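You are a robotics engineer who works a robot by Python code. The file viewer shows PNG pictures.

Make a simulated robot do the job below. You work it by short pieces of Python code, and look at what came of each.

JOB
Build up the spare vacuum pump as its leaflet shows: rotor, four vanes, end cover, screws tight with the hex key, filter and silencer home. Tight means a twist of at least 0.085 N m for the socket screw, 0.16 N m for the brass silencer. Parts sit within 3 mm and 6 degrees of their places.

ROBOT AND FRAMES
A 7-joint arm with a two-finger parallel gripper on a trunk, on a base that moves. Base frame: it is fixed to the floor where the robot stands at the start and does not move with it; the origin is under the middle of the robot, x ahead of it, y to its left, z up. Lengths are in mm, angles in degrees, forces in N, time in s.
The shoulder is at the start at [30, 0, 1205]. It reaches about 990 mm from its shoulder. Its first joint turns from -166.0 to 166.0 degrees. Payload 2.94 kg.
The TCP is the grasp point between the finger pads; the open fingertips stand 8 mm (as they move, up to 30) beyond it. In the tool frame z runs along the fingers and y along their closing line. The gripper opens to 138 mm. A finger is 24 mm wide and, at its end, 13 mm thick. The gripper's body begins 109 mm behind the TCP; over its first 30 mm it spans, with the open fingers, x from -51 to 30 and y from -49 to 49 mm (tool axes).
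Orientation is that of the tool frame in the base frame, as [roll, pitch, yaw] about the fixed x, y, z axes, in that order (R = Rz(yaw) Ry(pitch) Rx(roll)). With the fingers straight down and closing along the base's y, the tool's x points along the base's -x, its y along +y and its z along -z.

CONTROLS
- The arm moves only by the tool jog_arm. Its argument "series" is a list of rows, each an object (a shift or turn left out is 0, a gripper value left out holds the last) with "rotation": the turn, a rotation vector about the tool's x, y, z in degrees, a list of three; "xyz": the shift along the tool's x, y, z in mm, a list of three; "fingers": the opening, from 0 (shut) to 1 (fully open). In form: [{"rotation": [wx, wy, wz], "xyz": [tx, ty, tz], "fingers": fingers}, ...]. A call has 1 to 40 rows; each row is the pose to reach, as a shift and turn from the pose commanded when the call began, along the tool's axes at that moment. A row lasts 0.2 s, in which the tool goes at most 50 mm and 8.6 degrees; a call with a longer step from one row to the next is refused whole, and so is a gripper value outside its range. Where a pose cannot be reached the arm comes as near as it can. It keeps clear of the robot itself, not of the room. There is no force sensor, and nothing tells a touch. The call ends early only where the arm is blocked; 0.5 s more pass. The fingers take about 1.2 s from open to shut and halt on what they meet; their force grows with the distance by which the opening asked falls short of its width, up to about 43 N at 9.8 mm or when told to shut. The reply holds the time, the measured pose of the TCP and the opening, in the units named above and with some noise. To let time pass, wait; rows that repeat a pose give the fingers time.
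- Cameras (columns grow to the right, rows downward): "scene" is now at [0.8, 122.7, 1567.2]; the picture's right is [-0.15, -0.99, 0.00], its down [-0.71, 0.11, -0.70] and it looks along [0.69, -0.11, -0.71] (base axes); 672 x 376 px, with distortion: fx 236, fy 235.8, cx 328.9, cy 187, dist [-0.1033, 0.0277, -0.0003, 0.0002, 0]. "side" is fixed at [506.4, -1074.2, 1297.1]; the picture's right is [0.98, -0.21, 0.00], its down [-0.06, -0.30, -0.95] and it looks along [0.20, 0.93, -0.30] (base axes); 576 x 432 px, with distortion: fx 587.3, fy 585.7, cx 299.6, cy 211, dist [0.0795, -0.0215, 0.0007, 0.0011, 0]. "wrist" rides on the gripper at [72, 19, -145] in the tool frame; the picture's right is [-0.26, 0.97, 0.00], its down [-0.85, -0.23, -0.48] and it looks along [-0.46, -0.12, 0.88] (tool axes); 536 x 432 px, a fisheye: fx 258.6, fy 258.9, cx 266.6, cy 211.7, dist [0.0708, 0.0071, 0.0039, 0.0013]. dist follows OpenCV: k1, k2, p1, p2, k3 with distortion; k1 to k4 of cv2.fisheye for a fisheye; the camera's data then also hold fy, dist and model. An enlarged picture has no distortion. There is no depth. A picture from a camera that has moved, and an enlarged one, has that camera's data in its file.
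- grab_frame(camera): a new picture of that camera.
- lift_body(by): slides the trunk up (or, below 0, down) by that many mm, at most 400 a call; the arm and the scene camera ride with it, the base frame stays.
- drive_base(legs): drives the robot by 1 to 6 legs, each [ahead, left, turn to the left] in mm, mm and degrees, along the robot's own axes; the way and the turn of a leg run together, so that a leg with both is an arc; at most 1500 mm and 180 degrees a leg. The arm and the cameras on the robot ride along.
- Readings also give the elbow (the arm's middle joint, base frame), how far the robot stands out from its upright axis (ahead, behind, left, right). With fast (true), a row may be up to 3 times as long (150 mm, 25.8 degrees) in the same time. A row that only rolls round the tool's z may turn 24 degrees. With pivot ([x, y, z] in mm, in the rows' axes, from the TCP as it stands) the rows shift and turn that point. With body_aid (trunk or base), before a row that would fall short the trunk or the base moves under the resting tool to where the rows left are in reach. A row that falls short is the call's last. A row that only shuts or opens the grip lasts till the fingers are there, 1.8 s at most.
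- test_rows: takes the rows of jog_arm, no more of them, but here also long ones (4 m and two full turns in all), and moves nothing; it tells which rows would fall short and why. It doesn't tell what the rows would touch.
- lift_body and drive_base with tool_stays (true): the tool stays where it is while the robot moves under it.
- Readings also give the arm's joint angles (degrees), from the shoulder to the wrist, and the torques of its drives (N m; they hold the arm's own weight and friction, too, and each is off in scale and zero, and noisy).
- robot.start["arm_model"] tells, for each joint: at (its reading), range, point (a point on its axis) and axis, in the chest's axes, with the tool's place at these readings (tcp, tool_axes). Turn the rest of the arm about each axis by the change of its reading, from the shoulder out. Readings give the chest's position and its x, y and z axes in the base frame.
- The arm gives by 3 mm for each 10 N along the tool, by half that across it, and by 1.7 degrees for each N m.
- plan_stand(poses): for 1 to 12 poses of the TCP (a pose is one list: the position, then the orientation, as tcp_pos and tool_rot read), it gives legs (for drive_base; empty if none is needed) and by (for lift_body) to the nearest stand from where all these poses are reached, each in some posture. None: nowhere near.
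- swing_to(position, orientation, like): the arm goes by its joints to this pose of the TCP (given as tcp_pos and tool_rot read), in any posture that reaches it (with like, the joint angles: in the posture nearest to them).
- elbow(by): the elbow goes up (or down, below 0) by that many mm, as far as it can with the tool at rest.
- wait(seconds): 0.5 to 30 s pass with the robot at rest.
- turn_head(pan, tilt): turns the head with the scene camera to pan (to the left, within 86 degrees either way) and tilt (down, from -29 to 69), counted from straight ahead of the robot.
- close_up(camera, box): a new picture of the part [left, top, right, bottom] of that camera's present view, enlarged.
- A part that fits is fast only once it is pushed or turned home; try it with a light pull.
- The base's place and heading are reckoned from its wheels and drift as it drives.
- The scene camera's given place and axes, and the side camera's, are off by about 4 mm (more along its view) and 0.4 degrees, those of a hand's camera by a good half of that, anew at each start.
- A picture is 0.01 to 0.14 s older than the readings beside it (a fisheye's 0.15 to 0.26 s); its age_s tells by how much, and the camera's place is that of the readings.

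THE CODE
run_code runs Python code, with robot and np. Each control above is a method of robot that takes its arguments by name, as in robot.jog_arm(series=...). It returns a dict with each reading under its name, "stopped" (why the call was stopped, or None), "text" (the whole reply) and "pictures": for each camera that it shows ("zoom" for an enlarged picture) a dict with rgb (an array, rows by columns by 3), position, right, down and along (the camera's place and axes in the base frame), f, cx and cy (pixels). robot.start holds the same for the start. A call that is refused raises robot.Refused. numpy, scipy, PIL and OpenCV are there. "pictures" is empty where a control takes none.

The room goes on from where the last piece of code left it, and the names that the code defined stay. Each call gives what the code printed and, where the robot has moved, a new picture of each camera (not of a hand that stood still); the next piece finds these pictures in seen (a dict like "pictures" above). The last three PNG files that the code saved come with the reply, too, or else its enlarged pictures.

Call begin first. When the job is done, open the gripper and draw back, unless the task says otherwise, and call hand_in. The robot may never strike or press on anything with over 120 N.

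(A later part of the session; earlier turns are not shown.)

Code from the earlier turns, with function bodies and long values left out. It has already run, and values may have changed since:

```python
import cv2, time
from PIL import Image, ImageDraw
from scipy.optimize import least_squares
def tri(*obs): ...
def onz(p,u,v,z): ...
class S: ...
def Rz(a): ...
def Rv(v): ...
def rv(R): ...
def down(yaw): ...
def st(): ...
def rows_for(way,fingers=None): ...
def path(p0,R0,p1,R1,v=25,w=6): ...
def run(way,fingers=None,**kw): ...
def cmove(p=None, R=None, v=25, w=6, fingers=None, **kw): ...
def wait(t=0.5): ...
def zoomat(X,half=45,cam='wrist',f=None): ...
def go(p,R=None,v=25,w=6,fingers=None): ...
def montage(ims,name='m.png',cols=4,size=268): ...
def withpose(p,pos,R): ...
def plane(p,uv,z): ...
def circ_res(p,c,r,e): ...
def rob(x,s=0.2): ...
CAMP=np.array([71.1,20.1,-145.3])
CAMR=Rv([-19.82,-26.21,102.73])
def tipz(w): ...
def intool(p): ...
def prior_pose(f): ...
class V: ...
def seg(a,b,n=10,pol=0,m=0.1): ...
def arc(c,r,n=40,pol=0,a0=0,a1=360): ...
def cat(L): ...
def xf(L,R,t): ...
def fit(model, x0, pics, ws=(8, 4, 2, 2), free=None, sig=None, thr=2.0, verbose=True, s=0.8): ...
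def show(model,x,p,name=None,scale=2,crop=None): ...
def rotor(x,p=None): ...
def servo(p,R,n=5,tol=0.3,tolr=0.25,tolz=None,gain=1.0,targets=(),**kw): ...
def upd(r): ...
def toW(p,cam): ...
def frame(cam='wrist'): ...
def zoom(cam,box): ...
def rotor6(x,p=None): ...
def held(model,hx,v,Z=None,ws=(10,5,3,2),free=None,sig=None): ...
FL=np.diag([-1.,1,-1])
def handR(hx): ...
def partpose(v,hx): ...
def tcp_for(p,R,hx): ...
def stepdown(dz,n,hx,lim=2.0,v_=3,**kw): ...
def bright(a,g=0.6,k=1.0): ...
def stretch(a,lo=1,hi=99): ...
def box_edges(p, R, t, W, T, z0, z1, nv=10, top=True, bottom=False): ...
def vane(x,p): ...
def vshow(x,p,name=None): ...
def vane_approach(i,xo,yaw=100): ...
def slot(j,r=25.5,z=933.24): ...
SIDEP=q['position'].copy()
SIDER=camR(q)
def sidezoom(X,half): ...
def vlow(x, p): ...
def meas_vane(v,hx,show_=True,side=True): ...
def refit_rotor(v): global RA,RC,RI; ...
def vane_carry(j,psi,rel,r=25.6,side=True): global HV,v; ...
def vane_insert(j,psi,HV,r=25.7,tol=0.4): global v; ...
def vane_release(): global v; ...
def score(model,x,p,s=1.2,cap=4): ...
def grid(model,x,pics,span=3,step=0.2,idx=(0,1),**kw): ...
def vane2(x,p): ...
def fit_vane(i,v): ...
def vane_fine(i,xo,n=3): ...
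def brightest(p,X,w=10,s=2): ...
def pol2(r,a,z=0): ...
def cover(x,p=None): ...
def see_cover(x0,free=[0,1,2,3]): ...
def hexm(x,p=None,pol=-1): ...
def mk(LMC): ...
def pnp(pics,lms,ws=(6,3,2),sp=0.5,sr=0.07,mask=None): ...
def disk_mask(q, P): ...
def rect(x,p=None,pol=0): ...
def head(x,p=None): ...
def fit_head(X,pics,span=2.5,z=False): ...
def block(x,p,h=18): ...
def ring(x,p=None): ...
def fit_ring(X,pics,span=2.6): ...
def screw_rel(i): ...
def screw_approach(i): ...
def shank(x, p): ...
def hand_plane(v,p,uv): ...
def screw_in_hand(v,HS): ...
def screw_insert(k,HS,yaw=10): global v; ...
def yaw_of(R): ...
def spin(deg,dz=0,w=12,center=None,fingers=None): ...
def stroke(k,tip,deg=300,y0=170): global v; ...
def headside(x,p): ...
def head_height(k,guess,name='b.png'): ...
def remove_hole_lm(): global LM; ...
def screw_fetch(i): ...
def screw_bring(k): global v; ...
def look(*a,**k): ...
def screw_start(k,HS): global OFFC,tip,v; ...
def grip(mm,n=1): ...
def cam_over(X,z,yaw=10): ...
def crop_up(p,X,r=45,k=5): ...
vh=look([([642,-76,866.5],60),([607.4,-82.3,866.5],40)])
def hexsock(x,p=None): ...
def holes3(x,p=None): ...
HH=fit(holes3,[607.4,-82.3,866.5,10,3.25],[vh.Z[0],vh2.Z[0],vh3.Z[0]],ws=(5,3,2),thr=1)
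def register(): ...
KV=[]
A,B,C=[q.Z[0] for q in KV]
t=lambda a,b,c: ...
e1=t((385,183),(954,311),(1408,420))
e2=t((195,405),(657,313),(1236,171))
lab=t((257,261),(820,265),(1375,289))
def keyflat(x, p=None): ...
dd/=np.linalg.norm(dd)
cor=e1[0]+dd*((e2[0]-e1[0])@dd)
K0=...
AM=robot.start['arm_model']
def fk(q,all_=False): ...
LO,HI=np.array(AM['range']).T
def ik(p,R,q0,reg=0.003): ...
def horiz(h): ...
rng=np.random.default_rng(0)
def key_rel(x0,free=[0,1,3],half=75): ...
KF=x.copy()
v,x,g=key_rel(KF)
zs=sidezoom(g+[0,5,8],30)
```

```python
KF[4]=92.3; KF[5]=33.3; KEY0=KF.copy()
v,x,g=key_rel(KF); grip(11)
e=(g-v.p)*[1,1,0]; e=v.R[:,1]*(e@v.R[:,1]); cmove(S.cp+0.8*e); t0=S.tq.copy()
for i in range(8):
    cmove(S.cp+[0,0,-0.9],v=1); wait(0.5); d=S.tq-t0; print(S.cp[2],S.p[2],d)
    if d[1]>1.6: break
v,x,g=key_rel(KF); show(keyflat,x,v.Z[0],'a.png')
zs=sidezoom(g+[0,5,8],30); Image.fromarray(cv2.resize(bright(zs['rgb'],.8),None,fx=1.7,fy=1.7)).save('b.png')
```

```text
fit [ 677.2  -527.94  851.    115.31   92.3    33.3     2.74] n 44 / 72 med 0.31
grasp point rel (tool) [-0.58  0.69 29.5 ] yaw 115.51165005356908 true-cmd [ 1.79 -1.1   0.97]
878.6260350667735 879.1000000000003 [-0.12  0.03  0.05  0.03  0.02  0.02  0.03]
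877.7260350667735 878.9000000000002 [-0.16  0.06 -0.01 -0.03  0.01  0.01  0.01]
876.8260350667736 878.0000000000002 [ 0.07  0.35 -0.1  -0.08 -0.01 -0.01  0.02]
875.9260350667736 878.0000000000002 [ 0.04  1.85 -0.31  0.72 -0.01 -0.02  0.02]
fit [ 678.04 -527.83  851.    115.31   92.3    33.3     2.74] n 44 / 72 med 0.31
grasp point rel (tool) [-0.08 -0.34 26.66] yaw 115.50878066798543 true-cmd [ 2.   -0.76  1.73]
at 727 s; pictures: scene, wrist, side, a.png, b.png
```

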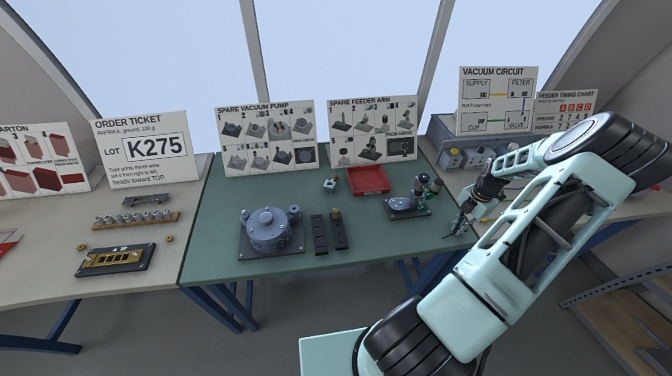

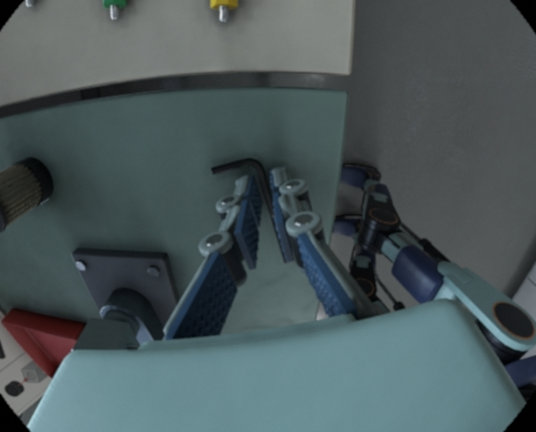

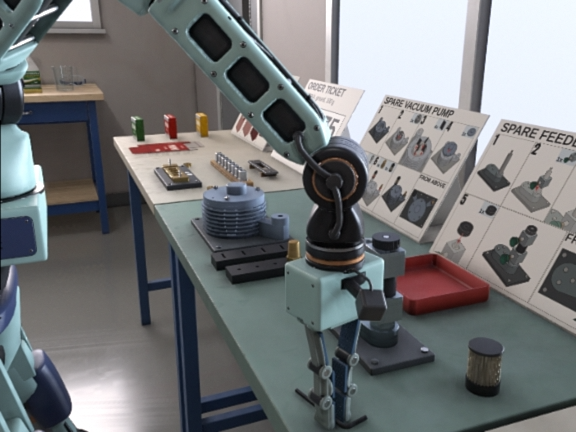

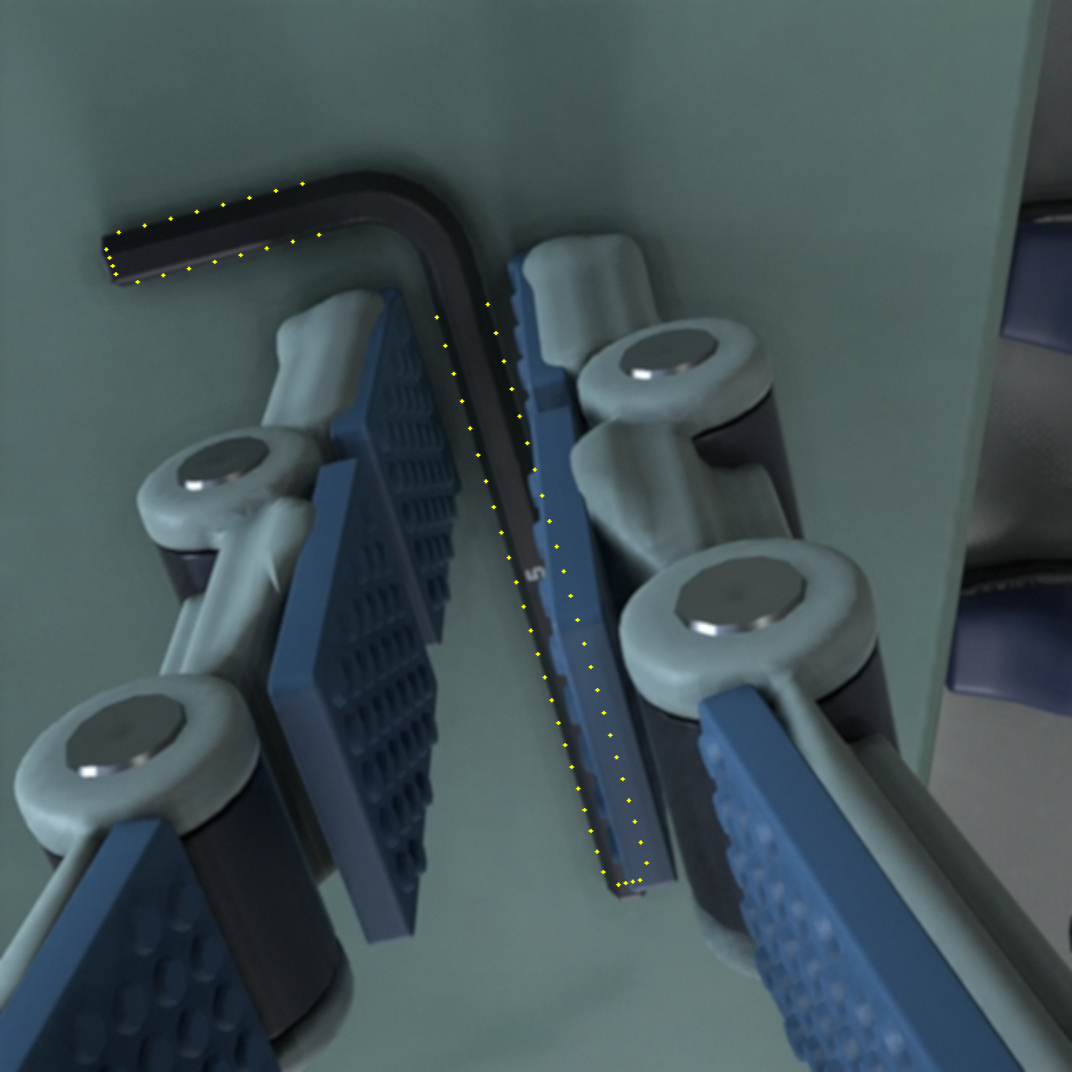

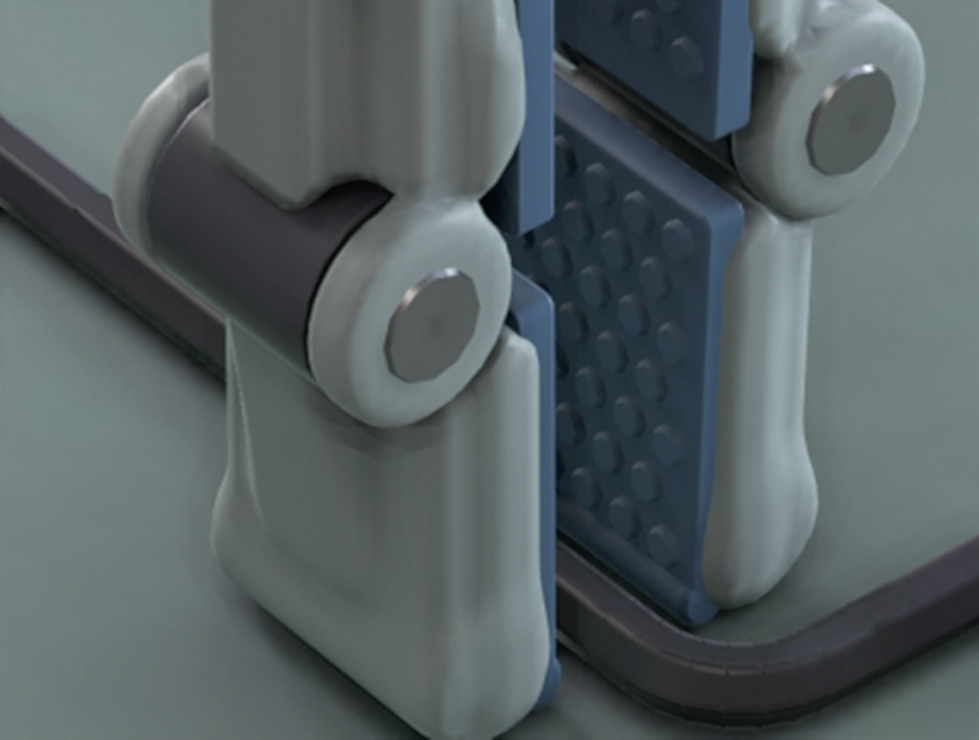

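```python
grip(0); print('g',S.g,S.tq-t0); KEYGRASP=(S.cp.copy(),S.cR.copy(),S.q.copy())
cmove(S.cp+[0,0,6],v=2); cmove(S.cp+[0,0,24],v=6); print(S.g)
v=look([(S.p+pol2(15,115.4,-26),75)],lmz=[])
zs=sidezoom(v.p+pol2(15,115.4,-22),48); Image.fromarray(cv2.resize(bright(zs['rgb'],.8),None,fx=1.7,fy=1.7)).save('b.png')
def key6(x,p=None): return xf(keyflat([0,0,0,0,93.5,33.3,2.75]),Rv([x[4],x[5],0])@Rz(x[3]),np.array(x[:3]))
HK=np.array([-22.5,0,-25.2,0,0,0]); pic=withpose(v.Z[0],FL@CAMP,FL@CAMR); show(key6,HK,pic,'a.png');
```

```text
g 6.2 [-0.03  2.31 -0.3   0.84  0.   -0.09  0.02]
6.2
look n 0 med 0.00 d [0. 0. 0. 0. 0. 0.] true tcp [ 667.46 -508.52  905.81] true-cmd [ 1.33 -1.61 -0.11] [-0.22  0.01  0.19]
at 735 s; pictures: scene, wrist, side, b.png, a.png
```

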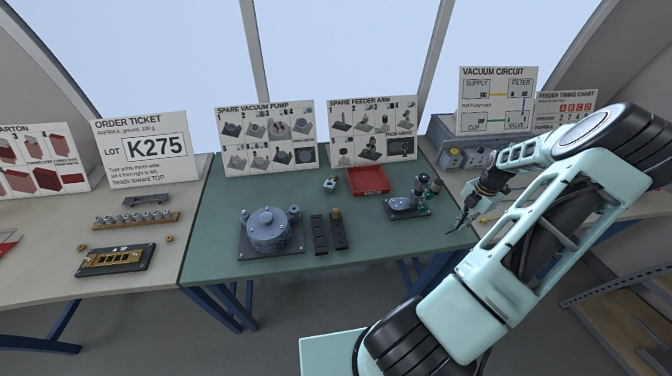

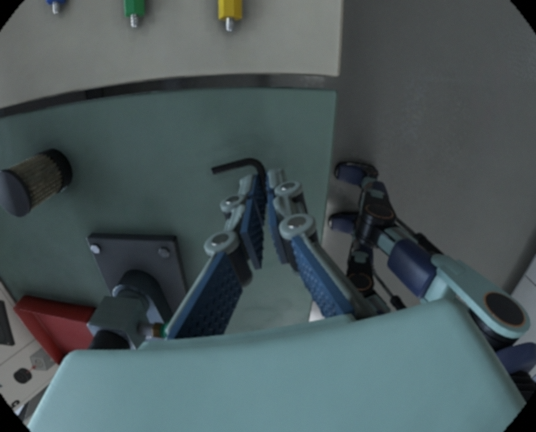

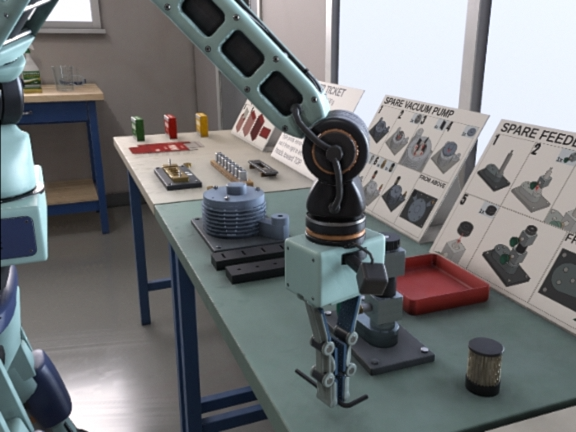

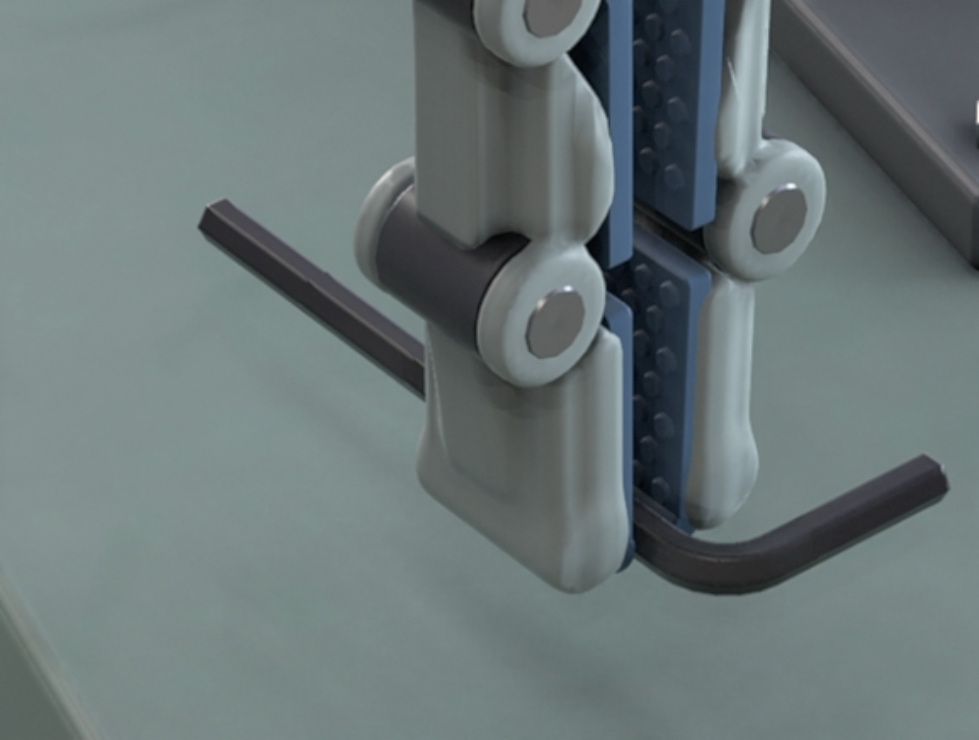

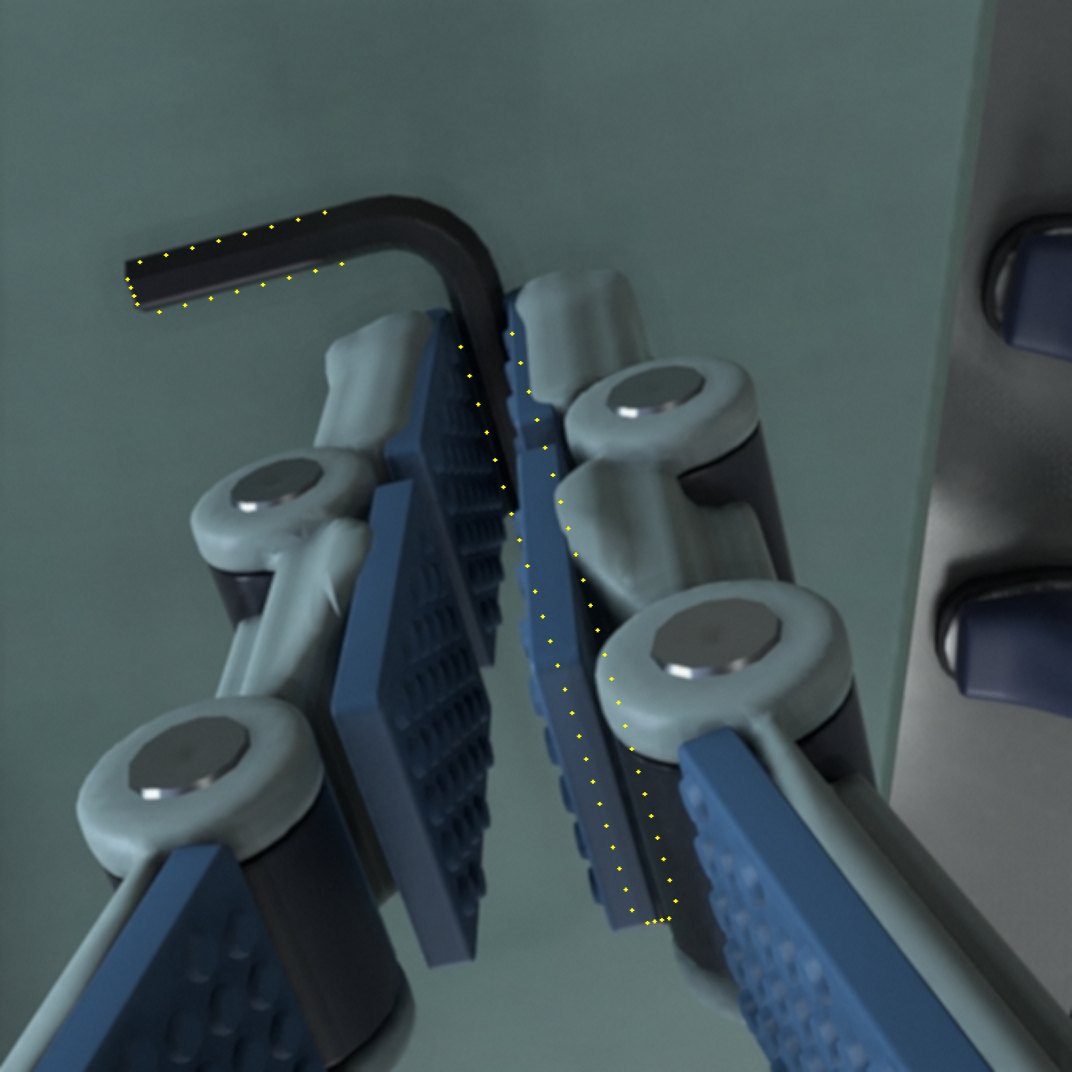

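```python
go(S.cp+[0,0,60],v=15); go([640,-490,1130],v=25); go([570,-90,1130],down(130),v=25); st()
HOLE=np.array([607.45,-82.4,866.3]); RH=horiz(-50)
TIPT=np.array([-71.0,0,25.2])   # key tip in the tool frame
pH=HOLE+[0,0,90]-RH@TIPT
way=path(S.cp,S.cR,pH,RH,20,5); print(len(way))
print(robot.test_rows(series=rows_for(way))['text'])
q=S.q.copy()
for p,R in way[2::3]:
    q,e=ik(p,R,q); a=fk(q,True)[2]; print(q,'%.2f'%e,'elbow',a[3],'wrist',a[5])
```

```text
p [ 568.03  -91.67 1130.5 ] tilt/yaw [  0.06  -0.17 130.07] g 6.2 q [  50.8   -2.1   51.8  124.4    2.1   57.  -120. ] | p-cmd [-1.97 -1.67  0.5 ] rot-cmd [ 0.14 -0.01  0.07] stopped None
18
every row is in reach
[ 49.21  -4.29  61.43 130.28 -14.22  48.08 -98.31] 0.00 elbow [ 249.63 -132.69 1564.94] wrist [ 528.2   -31.58 1375.6 ]
[ 34.74   4.54  62.81 134.69 -45.18  52.08 -60.45] 0.00 elbow [ 291.7  -153.34 1562.35] wrist [ 489.61   23.1  1331.33]
[ 13.68  19.09  55.29 136.59 -66.71  69.5  -31.16] 0.00 elbow [ 376.6  -142.9  1538.54] wrist [ 456.97   70.73 1271.02]
[ -3.58  33.93  45.45 135.31 -76.23  87.25 -13.46] 0.00 elbow [ 447.68  -86.4  1490.03] wrist [ 432.75  108.34 1197.59]
[-16.05  48.06  35.39 130.75 -79.89 101.34  -1.97] 0.00 elbow [ 487.13  -18.26 1424.6 ] wrist [ 418.83  133.66 1114.88]
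[-24.49  61.24  26.16 123.34 -80.58 112.21   5.35] 0.00 elbow [ 502.06   37.73 1351.05] wrist [ 416.41  145.26 1027.37]
at 741 s; pictures: scene, wrist, side
```

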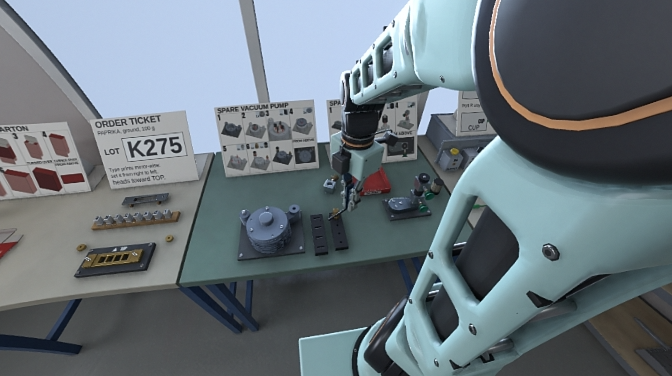

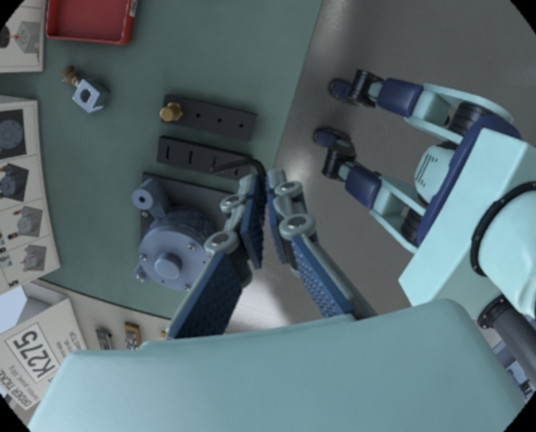

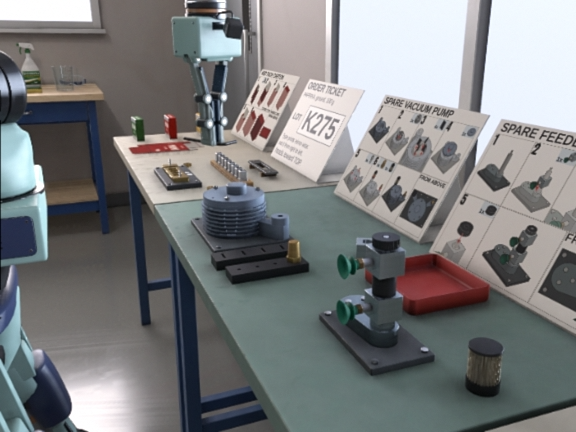

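```python
ok=run(way); st(); print(S.r['text'])
way=path(S.cp,S.cR,pH-[0,0,106],RH,20,5); print(robot.test_rows(series=rows_for(way))['text'])
```

```text
p [ 591.4   -63.73 1028.7 ] tilt/yaw [-97.58  45.33  97.51] g 0.0 q [-67.3  58.2 -18.1 123.4 -61.4  76.4  -6.8] | p-cmd [ 0.15 -0.63  1.4 ] rot-cmd [ 0.07 -0.07  0.07] stopped None
time_s: 747.8
tcp_pos: [590.5, -61.8, 1028.7]
tool_rot: [-94.3, -89.9, -135.5]
grip_width: 0.0
joint angles: [-67.3, 58.2, -18.1, 123.4, -61.4, 76.4, -6.8]
joint torques: [-0.05, -19.55, -3.56, -1.04, -0.15, 2.29, -0.16]
elbow: [315.6, 151.5, 1367.2]
joints allow a turn about the tool's z of: [220.0, -170.0]
trunk travel left (down, up): [-425.0, 29.0]
robot x, y, heading: [208.6, -163.6, 10.4]
stands out: [418.0, 283.0, 362.0, 283.0]
chest position: [208.2, -168.0, 1205.0]
chest axes: [[0.9838, 0.1792, 0.0001], [-0.1792, 0.9838, 0.0002], [0.0, -0.0002, 1.0]]
head pan, tilt: [-8.7, 45.5]
every row is in reach
at 748 s; pictures: scene, wrist, side
```

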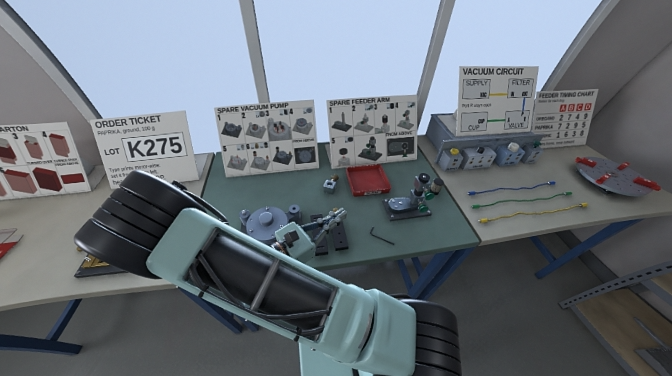

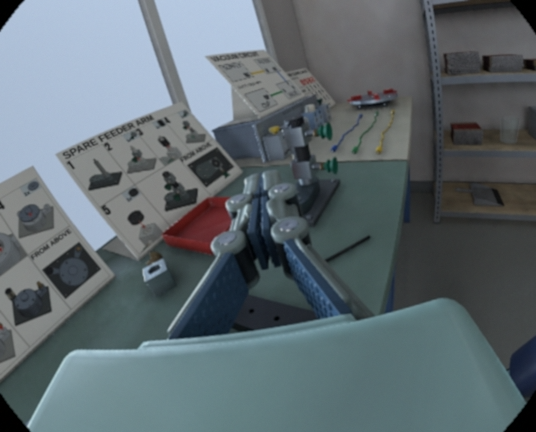

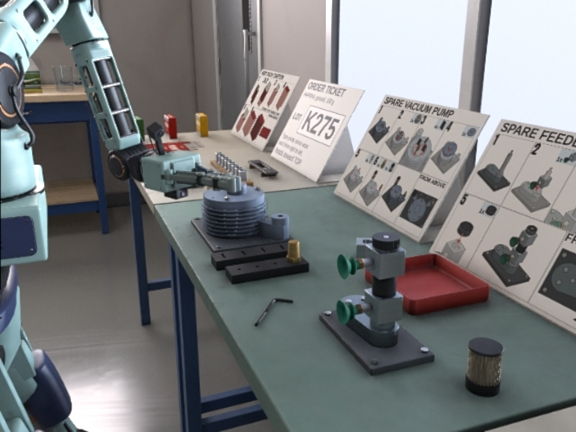

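```python
run(path(S.cp,S.cR,np.array([570,-110,1110.]),down(130),20,5)); st()
grip(70); sf=withpose(frame('side'),SIDEP,SIDER)
pts=[onz(sf,255,325,852),onz(sf,274,300,852),onz(sf,293,301,852)]; print(pts)
c=(pts[0]+pts[1])/2
go([c[0]+10,c[1]+10,1080],down(60),w=8); go([c[0]+10,c[1]+10,1010])
v=look([(c,75),(HOLE+[30,0,0],80)]); montage([bright(z['rgb'],.7) for z in v.Z],'a.png',2,640); st()
```

```text
p [ 572.39 -111.48 1112.  ] tilt/yaw [  0.11   0.23 130.37] g 0.0 q [ -31.2    0.1  -32.4  126.4    0.    53.6 -121.3] | p-cmd [ 2.39 -1.48  2.  ] rot-cmd [-0.13  0.15  0.37] stopped None
[array([ 609.8 , -272.44,  852.  ]), array([ 653.26, -193.62,  852.  ]), array([ 683.84, -204.24,  852.  ])]
look n 130 med 0.62 d [-0.12 -3.26 -0.22 -0.04 -0.1   0.14] true tcp [ 642.88 -228.23 1012.17] true-cmd [ 1.35 -5.2   2.17] [-0.01 -0.23  0.17]
p [ 642.43 -224.54 1011.9 ] tilt/yaw [ 0.05 -0.09 60.07] g 70.0 q [-16.1  25.6 -41.2 119.8  24.8  43.  -90.6] | p-cmd [ 0.9  -1.52  1.9 ] rot-cmd [ 0.09 -0.05  0.07] stopped None
at 757 s; pictures: scene, wrist, side, a.png
```

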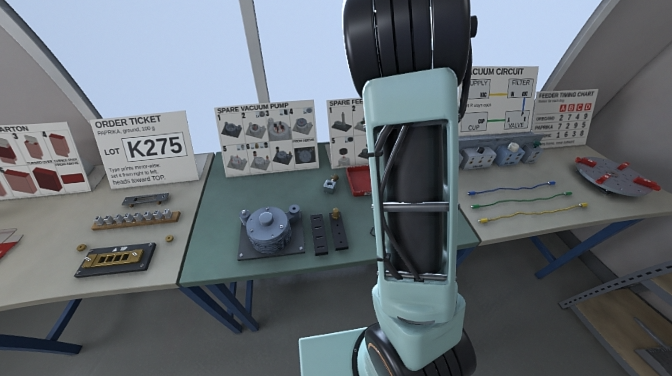

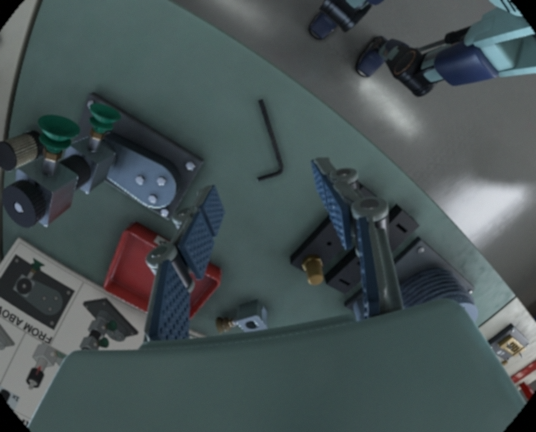

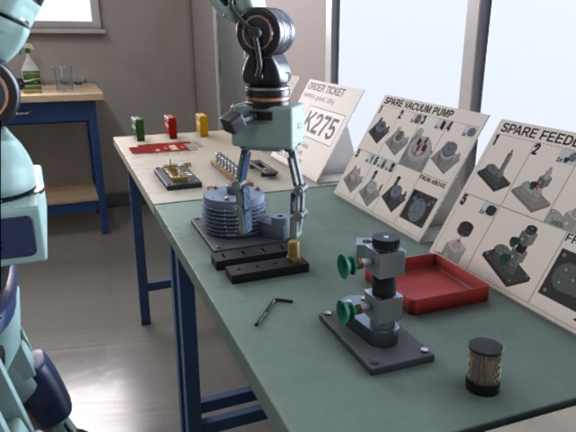

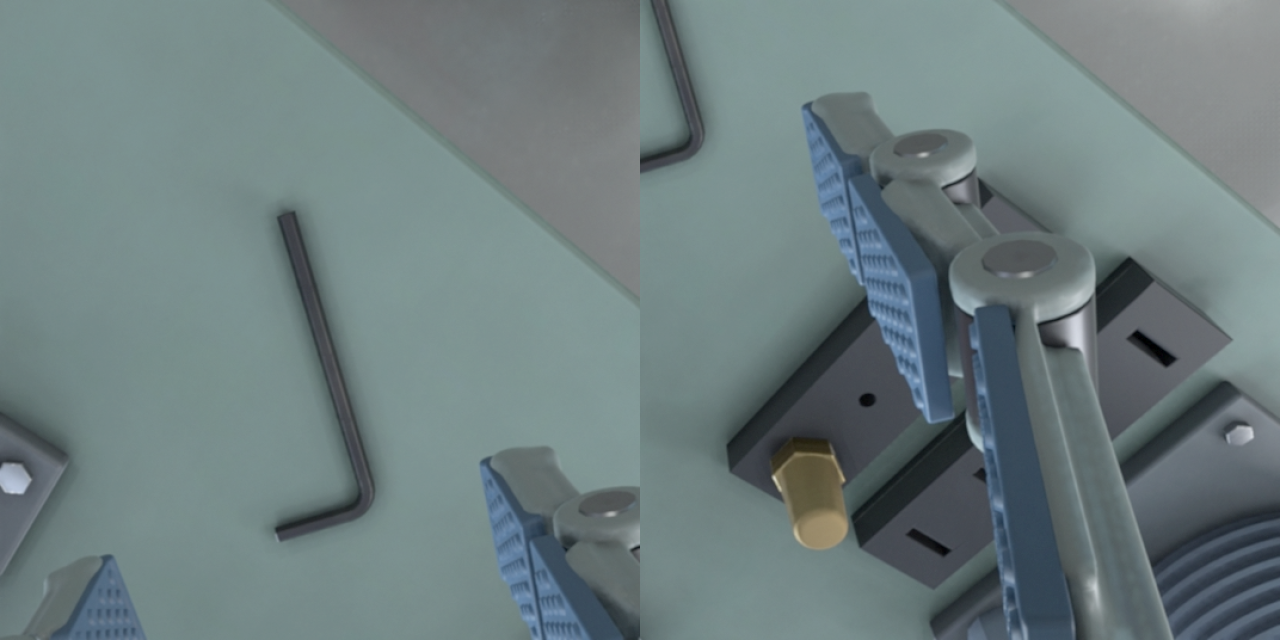

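```python
_keyflat=keyflat
def keyflat(x,p=None):
    L=_keyflat([0,0,0,0,*x[4:7]])
    if keyflat.m<0:
        M=np.diag([1.,-1,1]); L=[(a@M,a@M-(b-a)@M,c) for a,b,c in L]
    return xf(L,Rz(x[3]),np.array(x[:3]))
keyflat.m=-1
v=look([(c,75)],lmz=[]); k=536/640; p=v.Z[0]
z0=zoomat(c,75,f=v.f)
e1=onz(v.f,261,100,851.9); e2=onz(v.f,259,179,851.9); cr=onz(v.f,282,172,851.9); print(e1,e2,cr)
a=np.degrees(np.arctan2(*(e1-cr)[1::-1])); KF=np.array([*(e1-pol2(93.5,a))[:2],851.9,a,93.5,33.3,2.75])
KF=fit(keyflat,grid(keyflat,KF,v.Z,span=3,step=.5,cap=8,s=1.5),v.Z,ws=(6,3,2),free=[0,1,3])
def key_rel(x0,s=34,free=[0,1,3],half=75):
    v=look([(x0[:3]+pol2(42,x0[3]),half)],lmz=[],quiet=True)
    x=grid(keyflat,x0,v.Z,span=3,step=0.5,cap=8,s=1.5); x=fit(keyflat,x,v.Z,ws=(5,3,2),free=free)
    g=x[:3]+pol2(s,x[3]); print('grasp point rel (tool)',v.R.T@(g-v.p),'yaw',yaw_of(v.R),'true-cmd',v.p-S.cp); return v,x,g
g=KF[:3]+pol2(34,KF[3]); grip(26)
go([g[0]-1,g[1]+1.5,903],down(KF[3]+180),v=15); v,KF,g=key_rel(KF)
grip(12); go(S.cp+(g-v.p)*[.7,.7,0]+[0,0,882-v.p[2]],down(KF[3]+180),v=8)
v,KF,g=key_rel(KF); show(keyflat,KF,v.Z[0],'a.png'); st()
```

```text
look n 0 med 0.00 d [0. 0. 0. 0. 0. 0.] true tcp [ 642.88 -224.99 1012.44] true-cmd [ 1.35 -1.96  2.44] [ 0.04 -0.14  0.03]
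[ 610.97 -266.03  851.9 ] [ 682.23 -199.83  851.9 ] [ 655.16 -186.02  851.9 ]
fit [ 654.15 -185.35  851.9  -117.8    93.5    33.3     2.75] n 68 / 72 med 0.68
fit [ 655.09 -184.56  851.9  -117.81   93.5    33.3     2.75] n 58 / 72 med 0.20
grasp point rel (tool) [-0.24 -0.26 51.67] yaw 62.09606812214946 true-cmd [ 1.86 -0.81  0.57]
fit [ 654.92 -184.45  851.9  -117.67   93.5    33.3     2.75] n 53 / 72 med 0.56
grasp point rel (tool) [ 0.5  -0.3  29.76] yaw 62.180349957472366 true-cmd [ 1.85 -0.08  0.23]
p [ 638.96 -213.33  881.6 ] tilt/yaw [-0.02  0.23 62.07] g 11.9 q [  -4.2   40.6  -25.1  121.5   38.8   26.  -103.2] | p-cmd [1.61 0.52 0.17] rot-cmd [-0.13  0.18 -0.12] stopped None
at 762 s; pictures: scene, wrist, side, a.png
```

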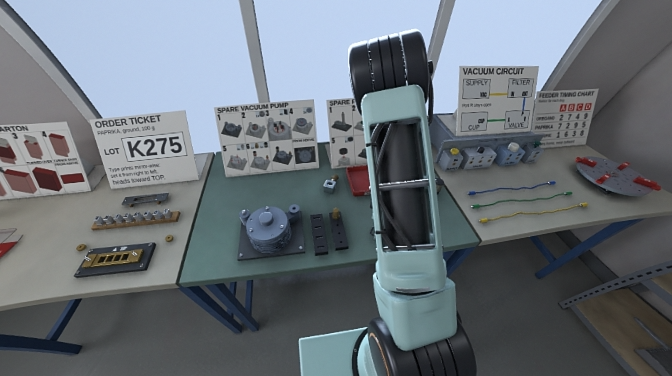

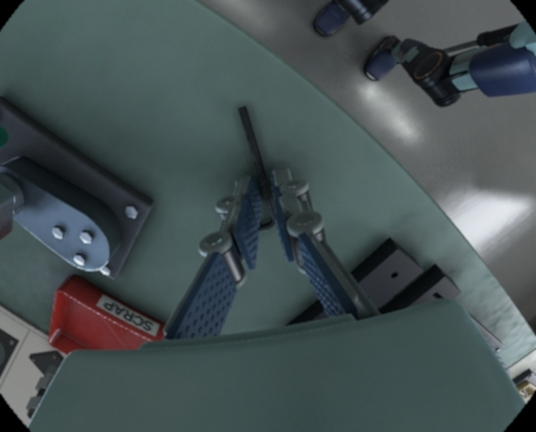

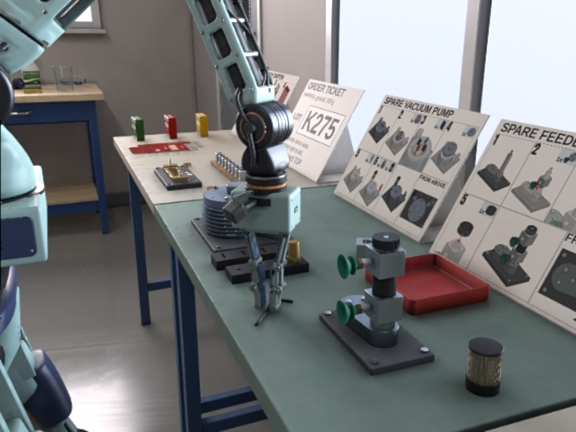

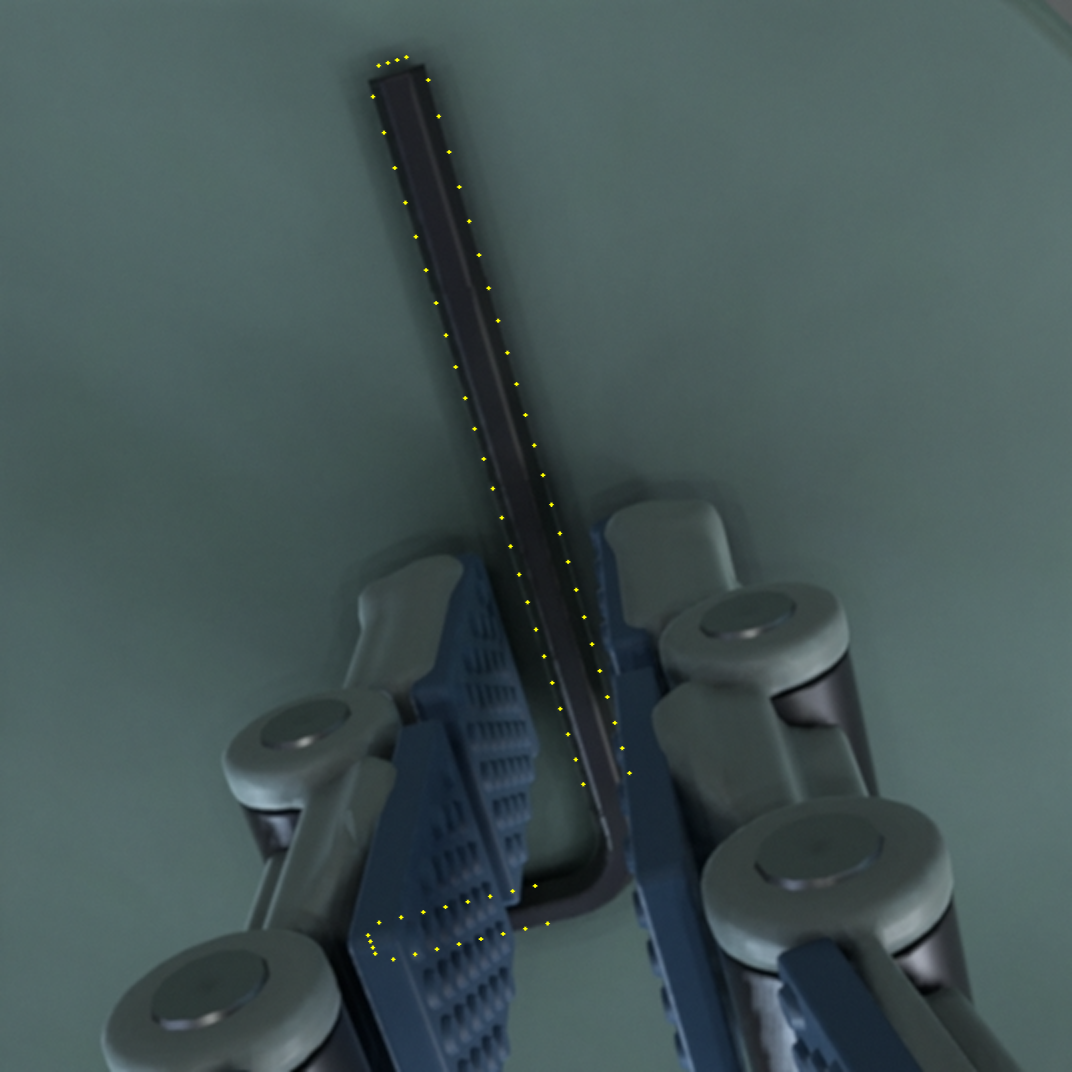

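```python
Nn=pol2(1,10); Tt=pol2(1,100)
for uv in [(116,190),(446,73)]:
    X=plane(vh.Z[1],np.array(uv)*536/600,866.3)[0]; print('holder corner n,t',X@Nn,X@Tt)
tedge=plane(vh.Z[1],np.array((116,190))*536/600,866.3)[0]@Tt
KF[4]=92.6; OFF=np.array([1.3,-1.0,0.4])
def touch_down(step=0.9,n=8,lim=1.2):
    wait(0.5); t0=S.tq.copy()
    for i in range(n):
        cmove(S.cp+[0,0,-step],v=1); d=S.tq-t0; print('%.1f %.1f'%(S.cp[2],S.p[2]),d[[1,3]])
        if d[1]>lim: return True
    return False
grip(10); cmove(S.cp+[0,0,-1.5]); 
if touch_down():
    grip(0); print('g',S.g)
    sl=11.7; xK=pol2(np.cos(np.radians(sl)),-80,-np.sin(np.radians(sl))); zK=pol2(np.sin(np.radians(sl)),-80,np.cos(np.radians(sl)))
    KC=602*Nn+(tedge+9)*Tt+[0,0,870.7]
    Rk=np.stack([xK,np.cross(-zK,xK),-zK],1); pk=KC-Rk@[-34.5,0,25.2]-OFF
    cmove(S.cp+[0,0,8],v=4); print(S.g)
    way=path(S.cp,S.cR,np.array([S.cp[0],S.cp[1],pk[2]+7]),S.cR,10,5); way+=path(way[-1][0],S.cR,pk+[0,0,7],Rk,12,4)
    run(way); print(S.g)
    v=look([(KC+xK*40,80)],lmz=[]); zs=sidezoom(KC+xK*40,36)
    Image.fromarray(cv2.resize(bright(zs['rgb'],.8),None,fx=1.7,fy=1.7)).save('b.png'); print(v.p-(pk+OFF))
```

```text
holder corner n,t 563.9927240005254 -208.7197252153896
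holder corner n,t 564.0554788994854 -164.66701720009357
879.0 879.4 [ 0.7  -0.47]
878.1 877.9 [-0.32 -0.12]
877.2 877.9 [0.17 0.  ]
876.3 877.8 [ 1.61 -1.16]
g 6.3
6.3
6.3
look n 0 med 0.00 d [0. 0. 0. 0. 0. 0.] true tcp [ 632.18 -131.01  895.92] true-cmd [-0.8  -1.56  0.94] [-0.19 -0.04  0.18]
[-2.1  -0.56  7.54]
at 771 s; pictures: scene, wrist, side, b.png
```

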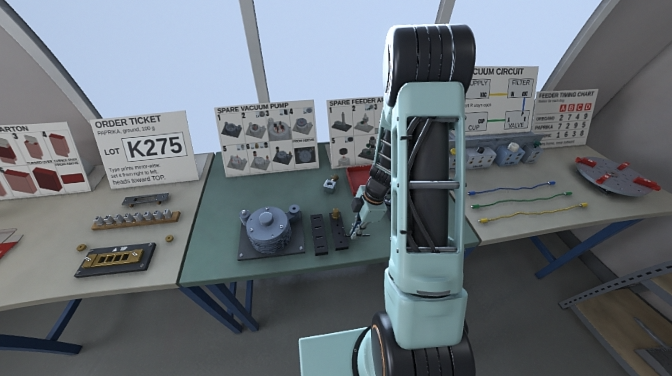

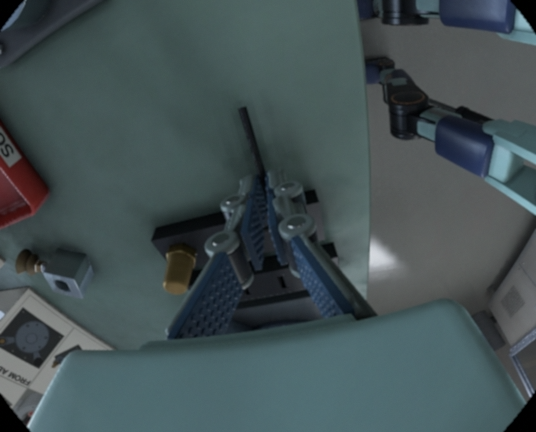

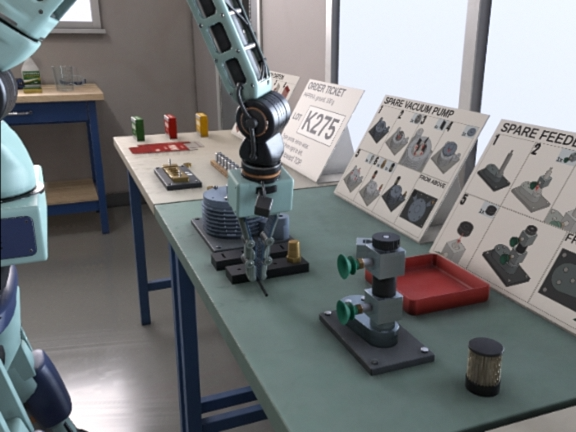

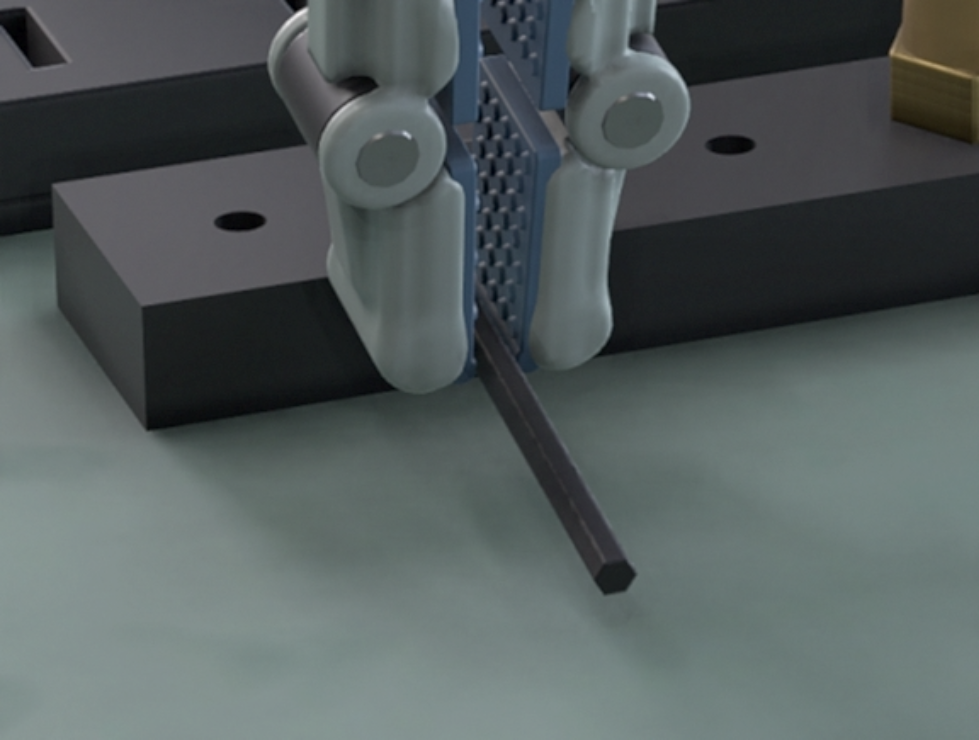

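```python
cmove(S.cp+[0,1.0,-5],v=2); t0=S.tq.copy()
for i in range(3):
    cmove(S.cp+[0,0,-0.9],v=1); d=S.tq-t0; print(S.p,d[[1,3,5]],S.g)
    if d[1]>1.0: break
grip(22); cmove(S.cp-S.cR[:,2]*30,v=6)
HOL=holes3(HH)
v=look([(KC+xK*40,80)],lmz=[]); zs=sidezoom(KC+xK*30,36)
Image.fromarray(cv2.resize(bright(zs['rgb'],.8),None,fx=1.7,fy=1.7)).save('b.png'); Image.fromarray(bright(v.Z[0]['rgb'],.7)).save('a.png')
```

```text
[ 633.15 -128.42  890.3 ] [ 0.97 -0.32  0.05] 6.3
[ 635.15 -127.83  889.4 ] [ 0.9  -0.13 -0.16] 6.3
[ 635.15 -127.83  889.2 ] [ 3.65  0.4  -0.46] 6.3
look n 0 med 0.00 d [0. 0. 0. 0. 0. 0.] true tcp [ 635.   -135.66  916.88] true-cmd [ 0.95 -1.21  0.22] [-0.09 -0.09  0.19]
at 776 s; pictures: scene, wrist, side, b.png, a.png
```

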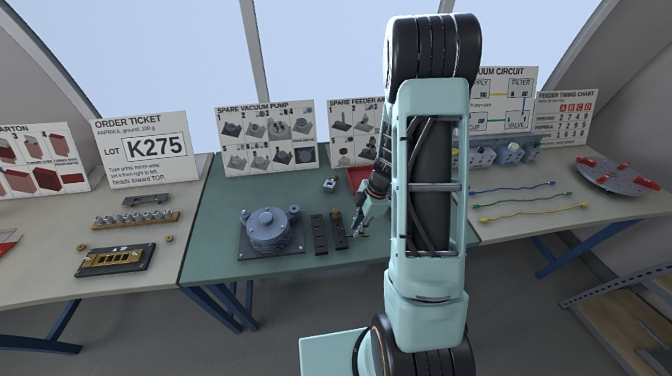

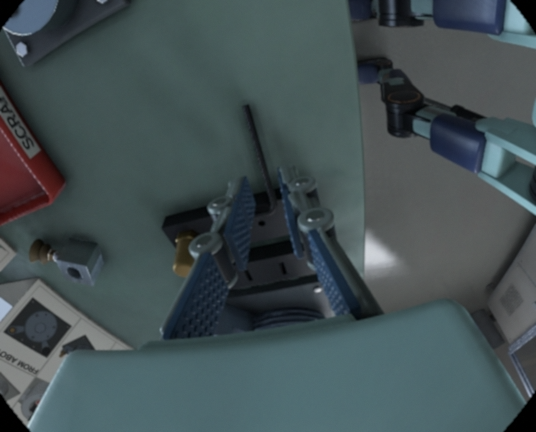

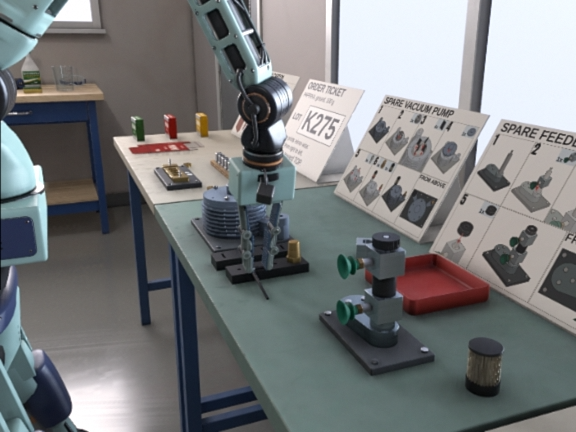

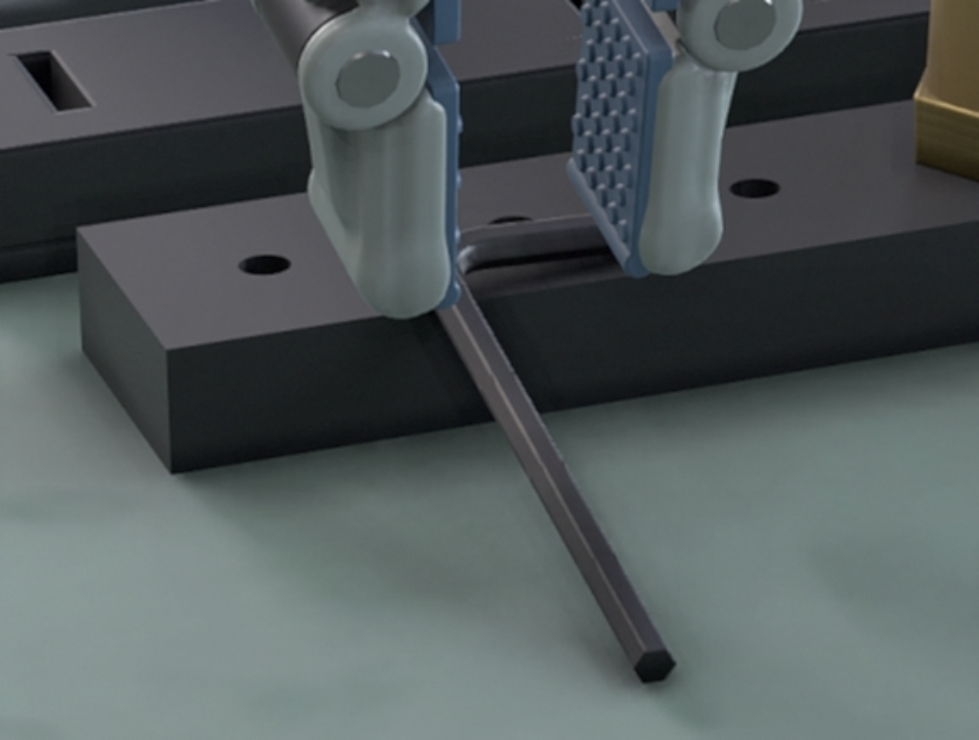

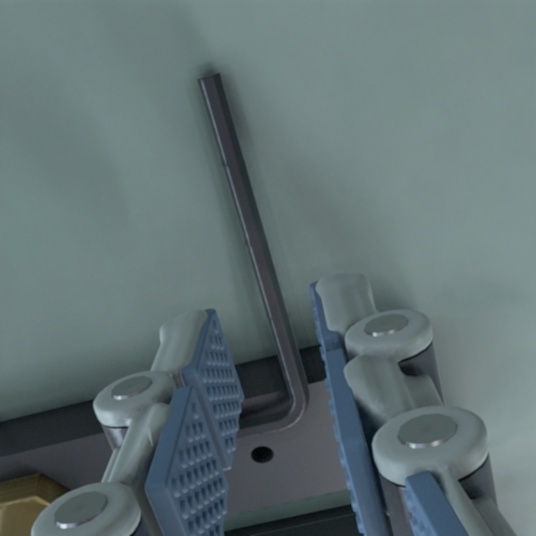

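```python
def keyL(x,p):   # 3D key: corner, azimuth, slope, roll; silhouettes as of a round bar
    R=Rz(x[3])@Rv([0,x[4],0])@Rv([x[5],0,0]); t=np.array(x[:3]); o=np.array(p['position']); L=[]
    for a,b,n in [(t+R@[keyL.s0,0,0],t+R@[92.6,0,0],24)]+([(t+R@[0,-10*keyflat.m,0],t+R@[0,-32*keyflat.m,0],6)] if keyL.short else []):
        nn=np.cross(b-a,o-a); nn/=np.linalg.norm(nn)
        L+=[seg(a+2.7*nn,b+2.7*nn,n,0,0.03),seg(a-2.7*nn,b-2.7*nn,n,0,0.03)]
    e=t+R@[92.6,0,0]; d=R[:,0]; nn=np.cross(d,o-e); nn/=np.linalg.norm(nn); m_=np.cross(nn,d); m_*=np.sign(m_@(o-e))*np.sign(-d@(o-e))
    L.append(seg(e+2.4*m_-1.3*nn,e+2.4*m_+1.3*nn,5,0,0.05))
    return L
keyL.s0=25; keyL.short=False
v=look([(KC+xK*45,80)],lmz=[]); zs=sidezoom(KC+xK*45,36)
KL=grid(keyL,np.array([*KC,-80,11.7,0]),v.Z,span=3,step=.4,cap=8,s=1.2)
KL=fit(keyL,KL,[v.Z[0]],ws=(5,3,2),free=[0,1,3]); print(KC)
montage([show(keyL,KL,v.Z[0])[:808],show(keyL,KL,zs)],'a.png',2,700)
def keyR(x): return Rz(x[3])@Rv([0,x[4],0])@Rv([x[5],0,0])
def grasp45(x,s=19.5,up=15.9):
    Rk=keyR(x); xk,zk=Rk[:,0],Rk[:,2]; zt=(xk-zk)/np.sqrt(2); xt=(xk+zk)/np.sqrt(2)
    return x[:3]+s*xk+up*zk,np.stack([xt,np.cross(zt,xt),zt],1)
pg,Rg=grasp45(KL); print(pg,Rg[:,2])
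pre=pg-Rg[:,2]*40
way=path(S.cp,S.cR,S.cp+[0,0,20],S.cR,15,5); way+=path(way[-1][0],S.cR,pre,Rg,15,5)
print(robot.test_rows(series=rows_for(way+path(pre,Rg,pg,Rg)))['text'])
q,e=ik(pg,Rg,S.q); print(q,fk(q,True)[2][[3,5]])
```

```text
look n 0 med 0.00 d [0. 0. 0. 0. 0. 0.] true tcp [ 634.93 -135.66  916.88] true-cmd [ 0.89 -1.21  0.22] [-0.09 -0.09  0.19]
fit [627.7  -92.33 870.7  -79.77  11.7    0.  ] n 31 / 53 med 0.27
[627.54 -92.15 870.7 ]
[ 631.67 -114.3   882.32] [ 0.1  -0.54 -0.84]
every row is in reach
[-59.4   61.27 -49.66 117.75  23.5   30.87 -88.23] [[ 377.61  133.25 1358.26]
 [ 605.08   32.69 1109.63]]
at 776 s; pictures: scene, wrist, side, a.png
```

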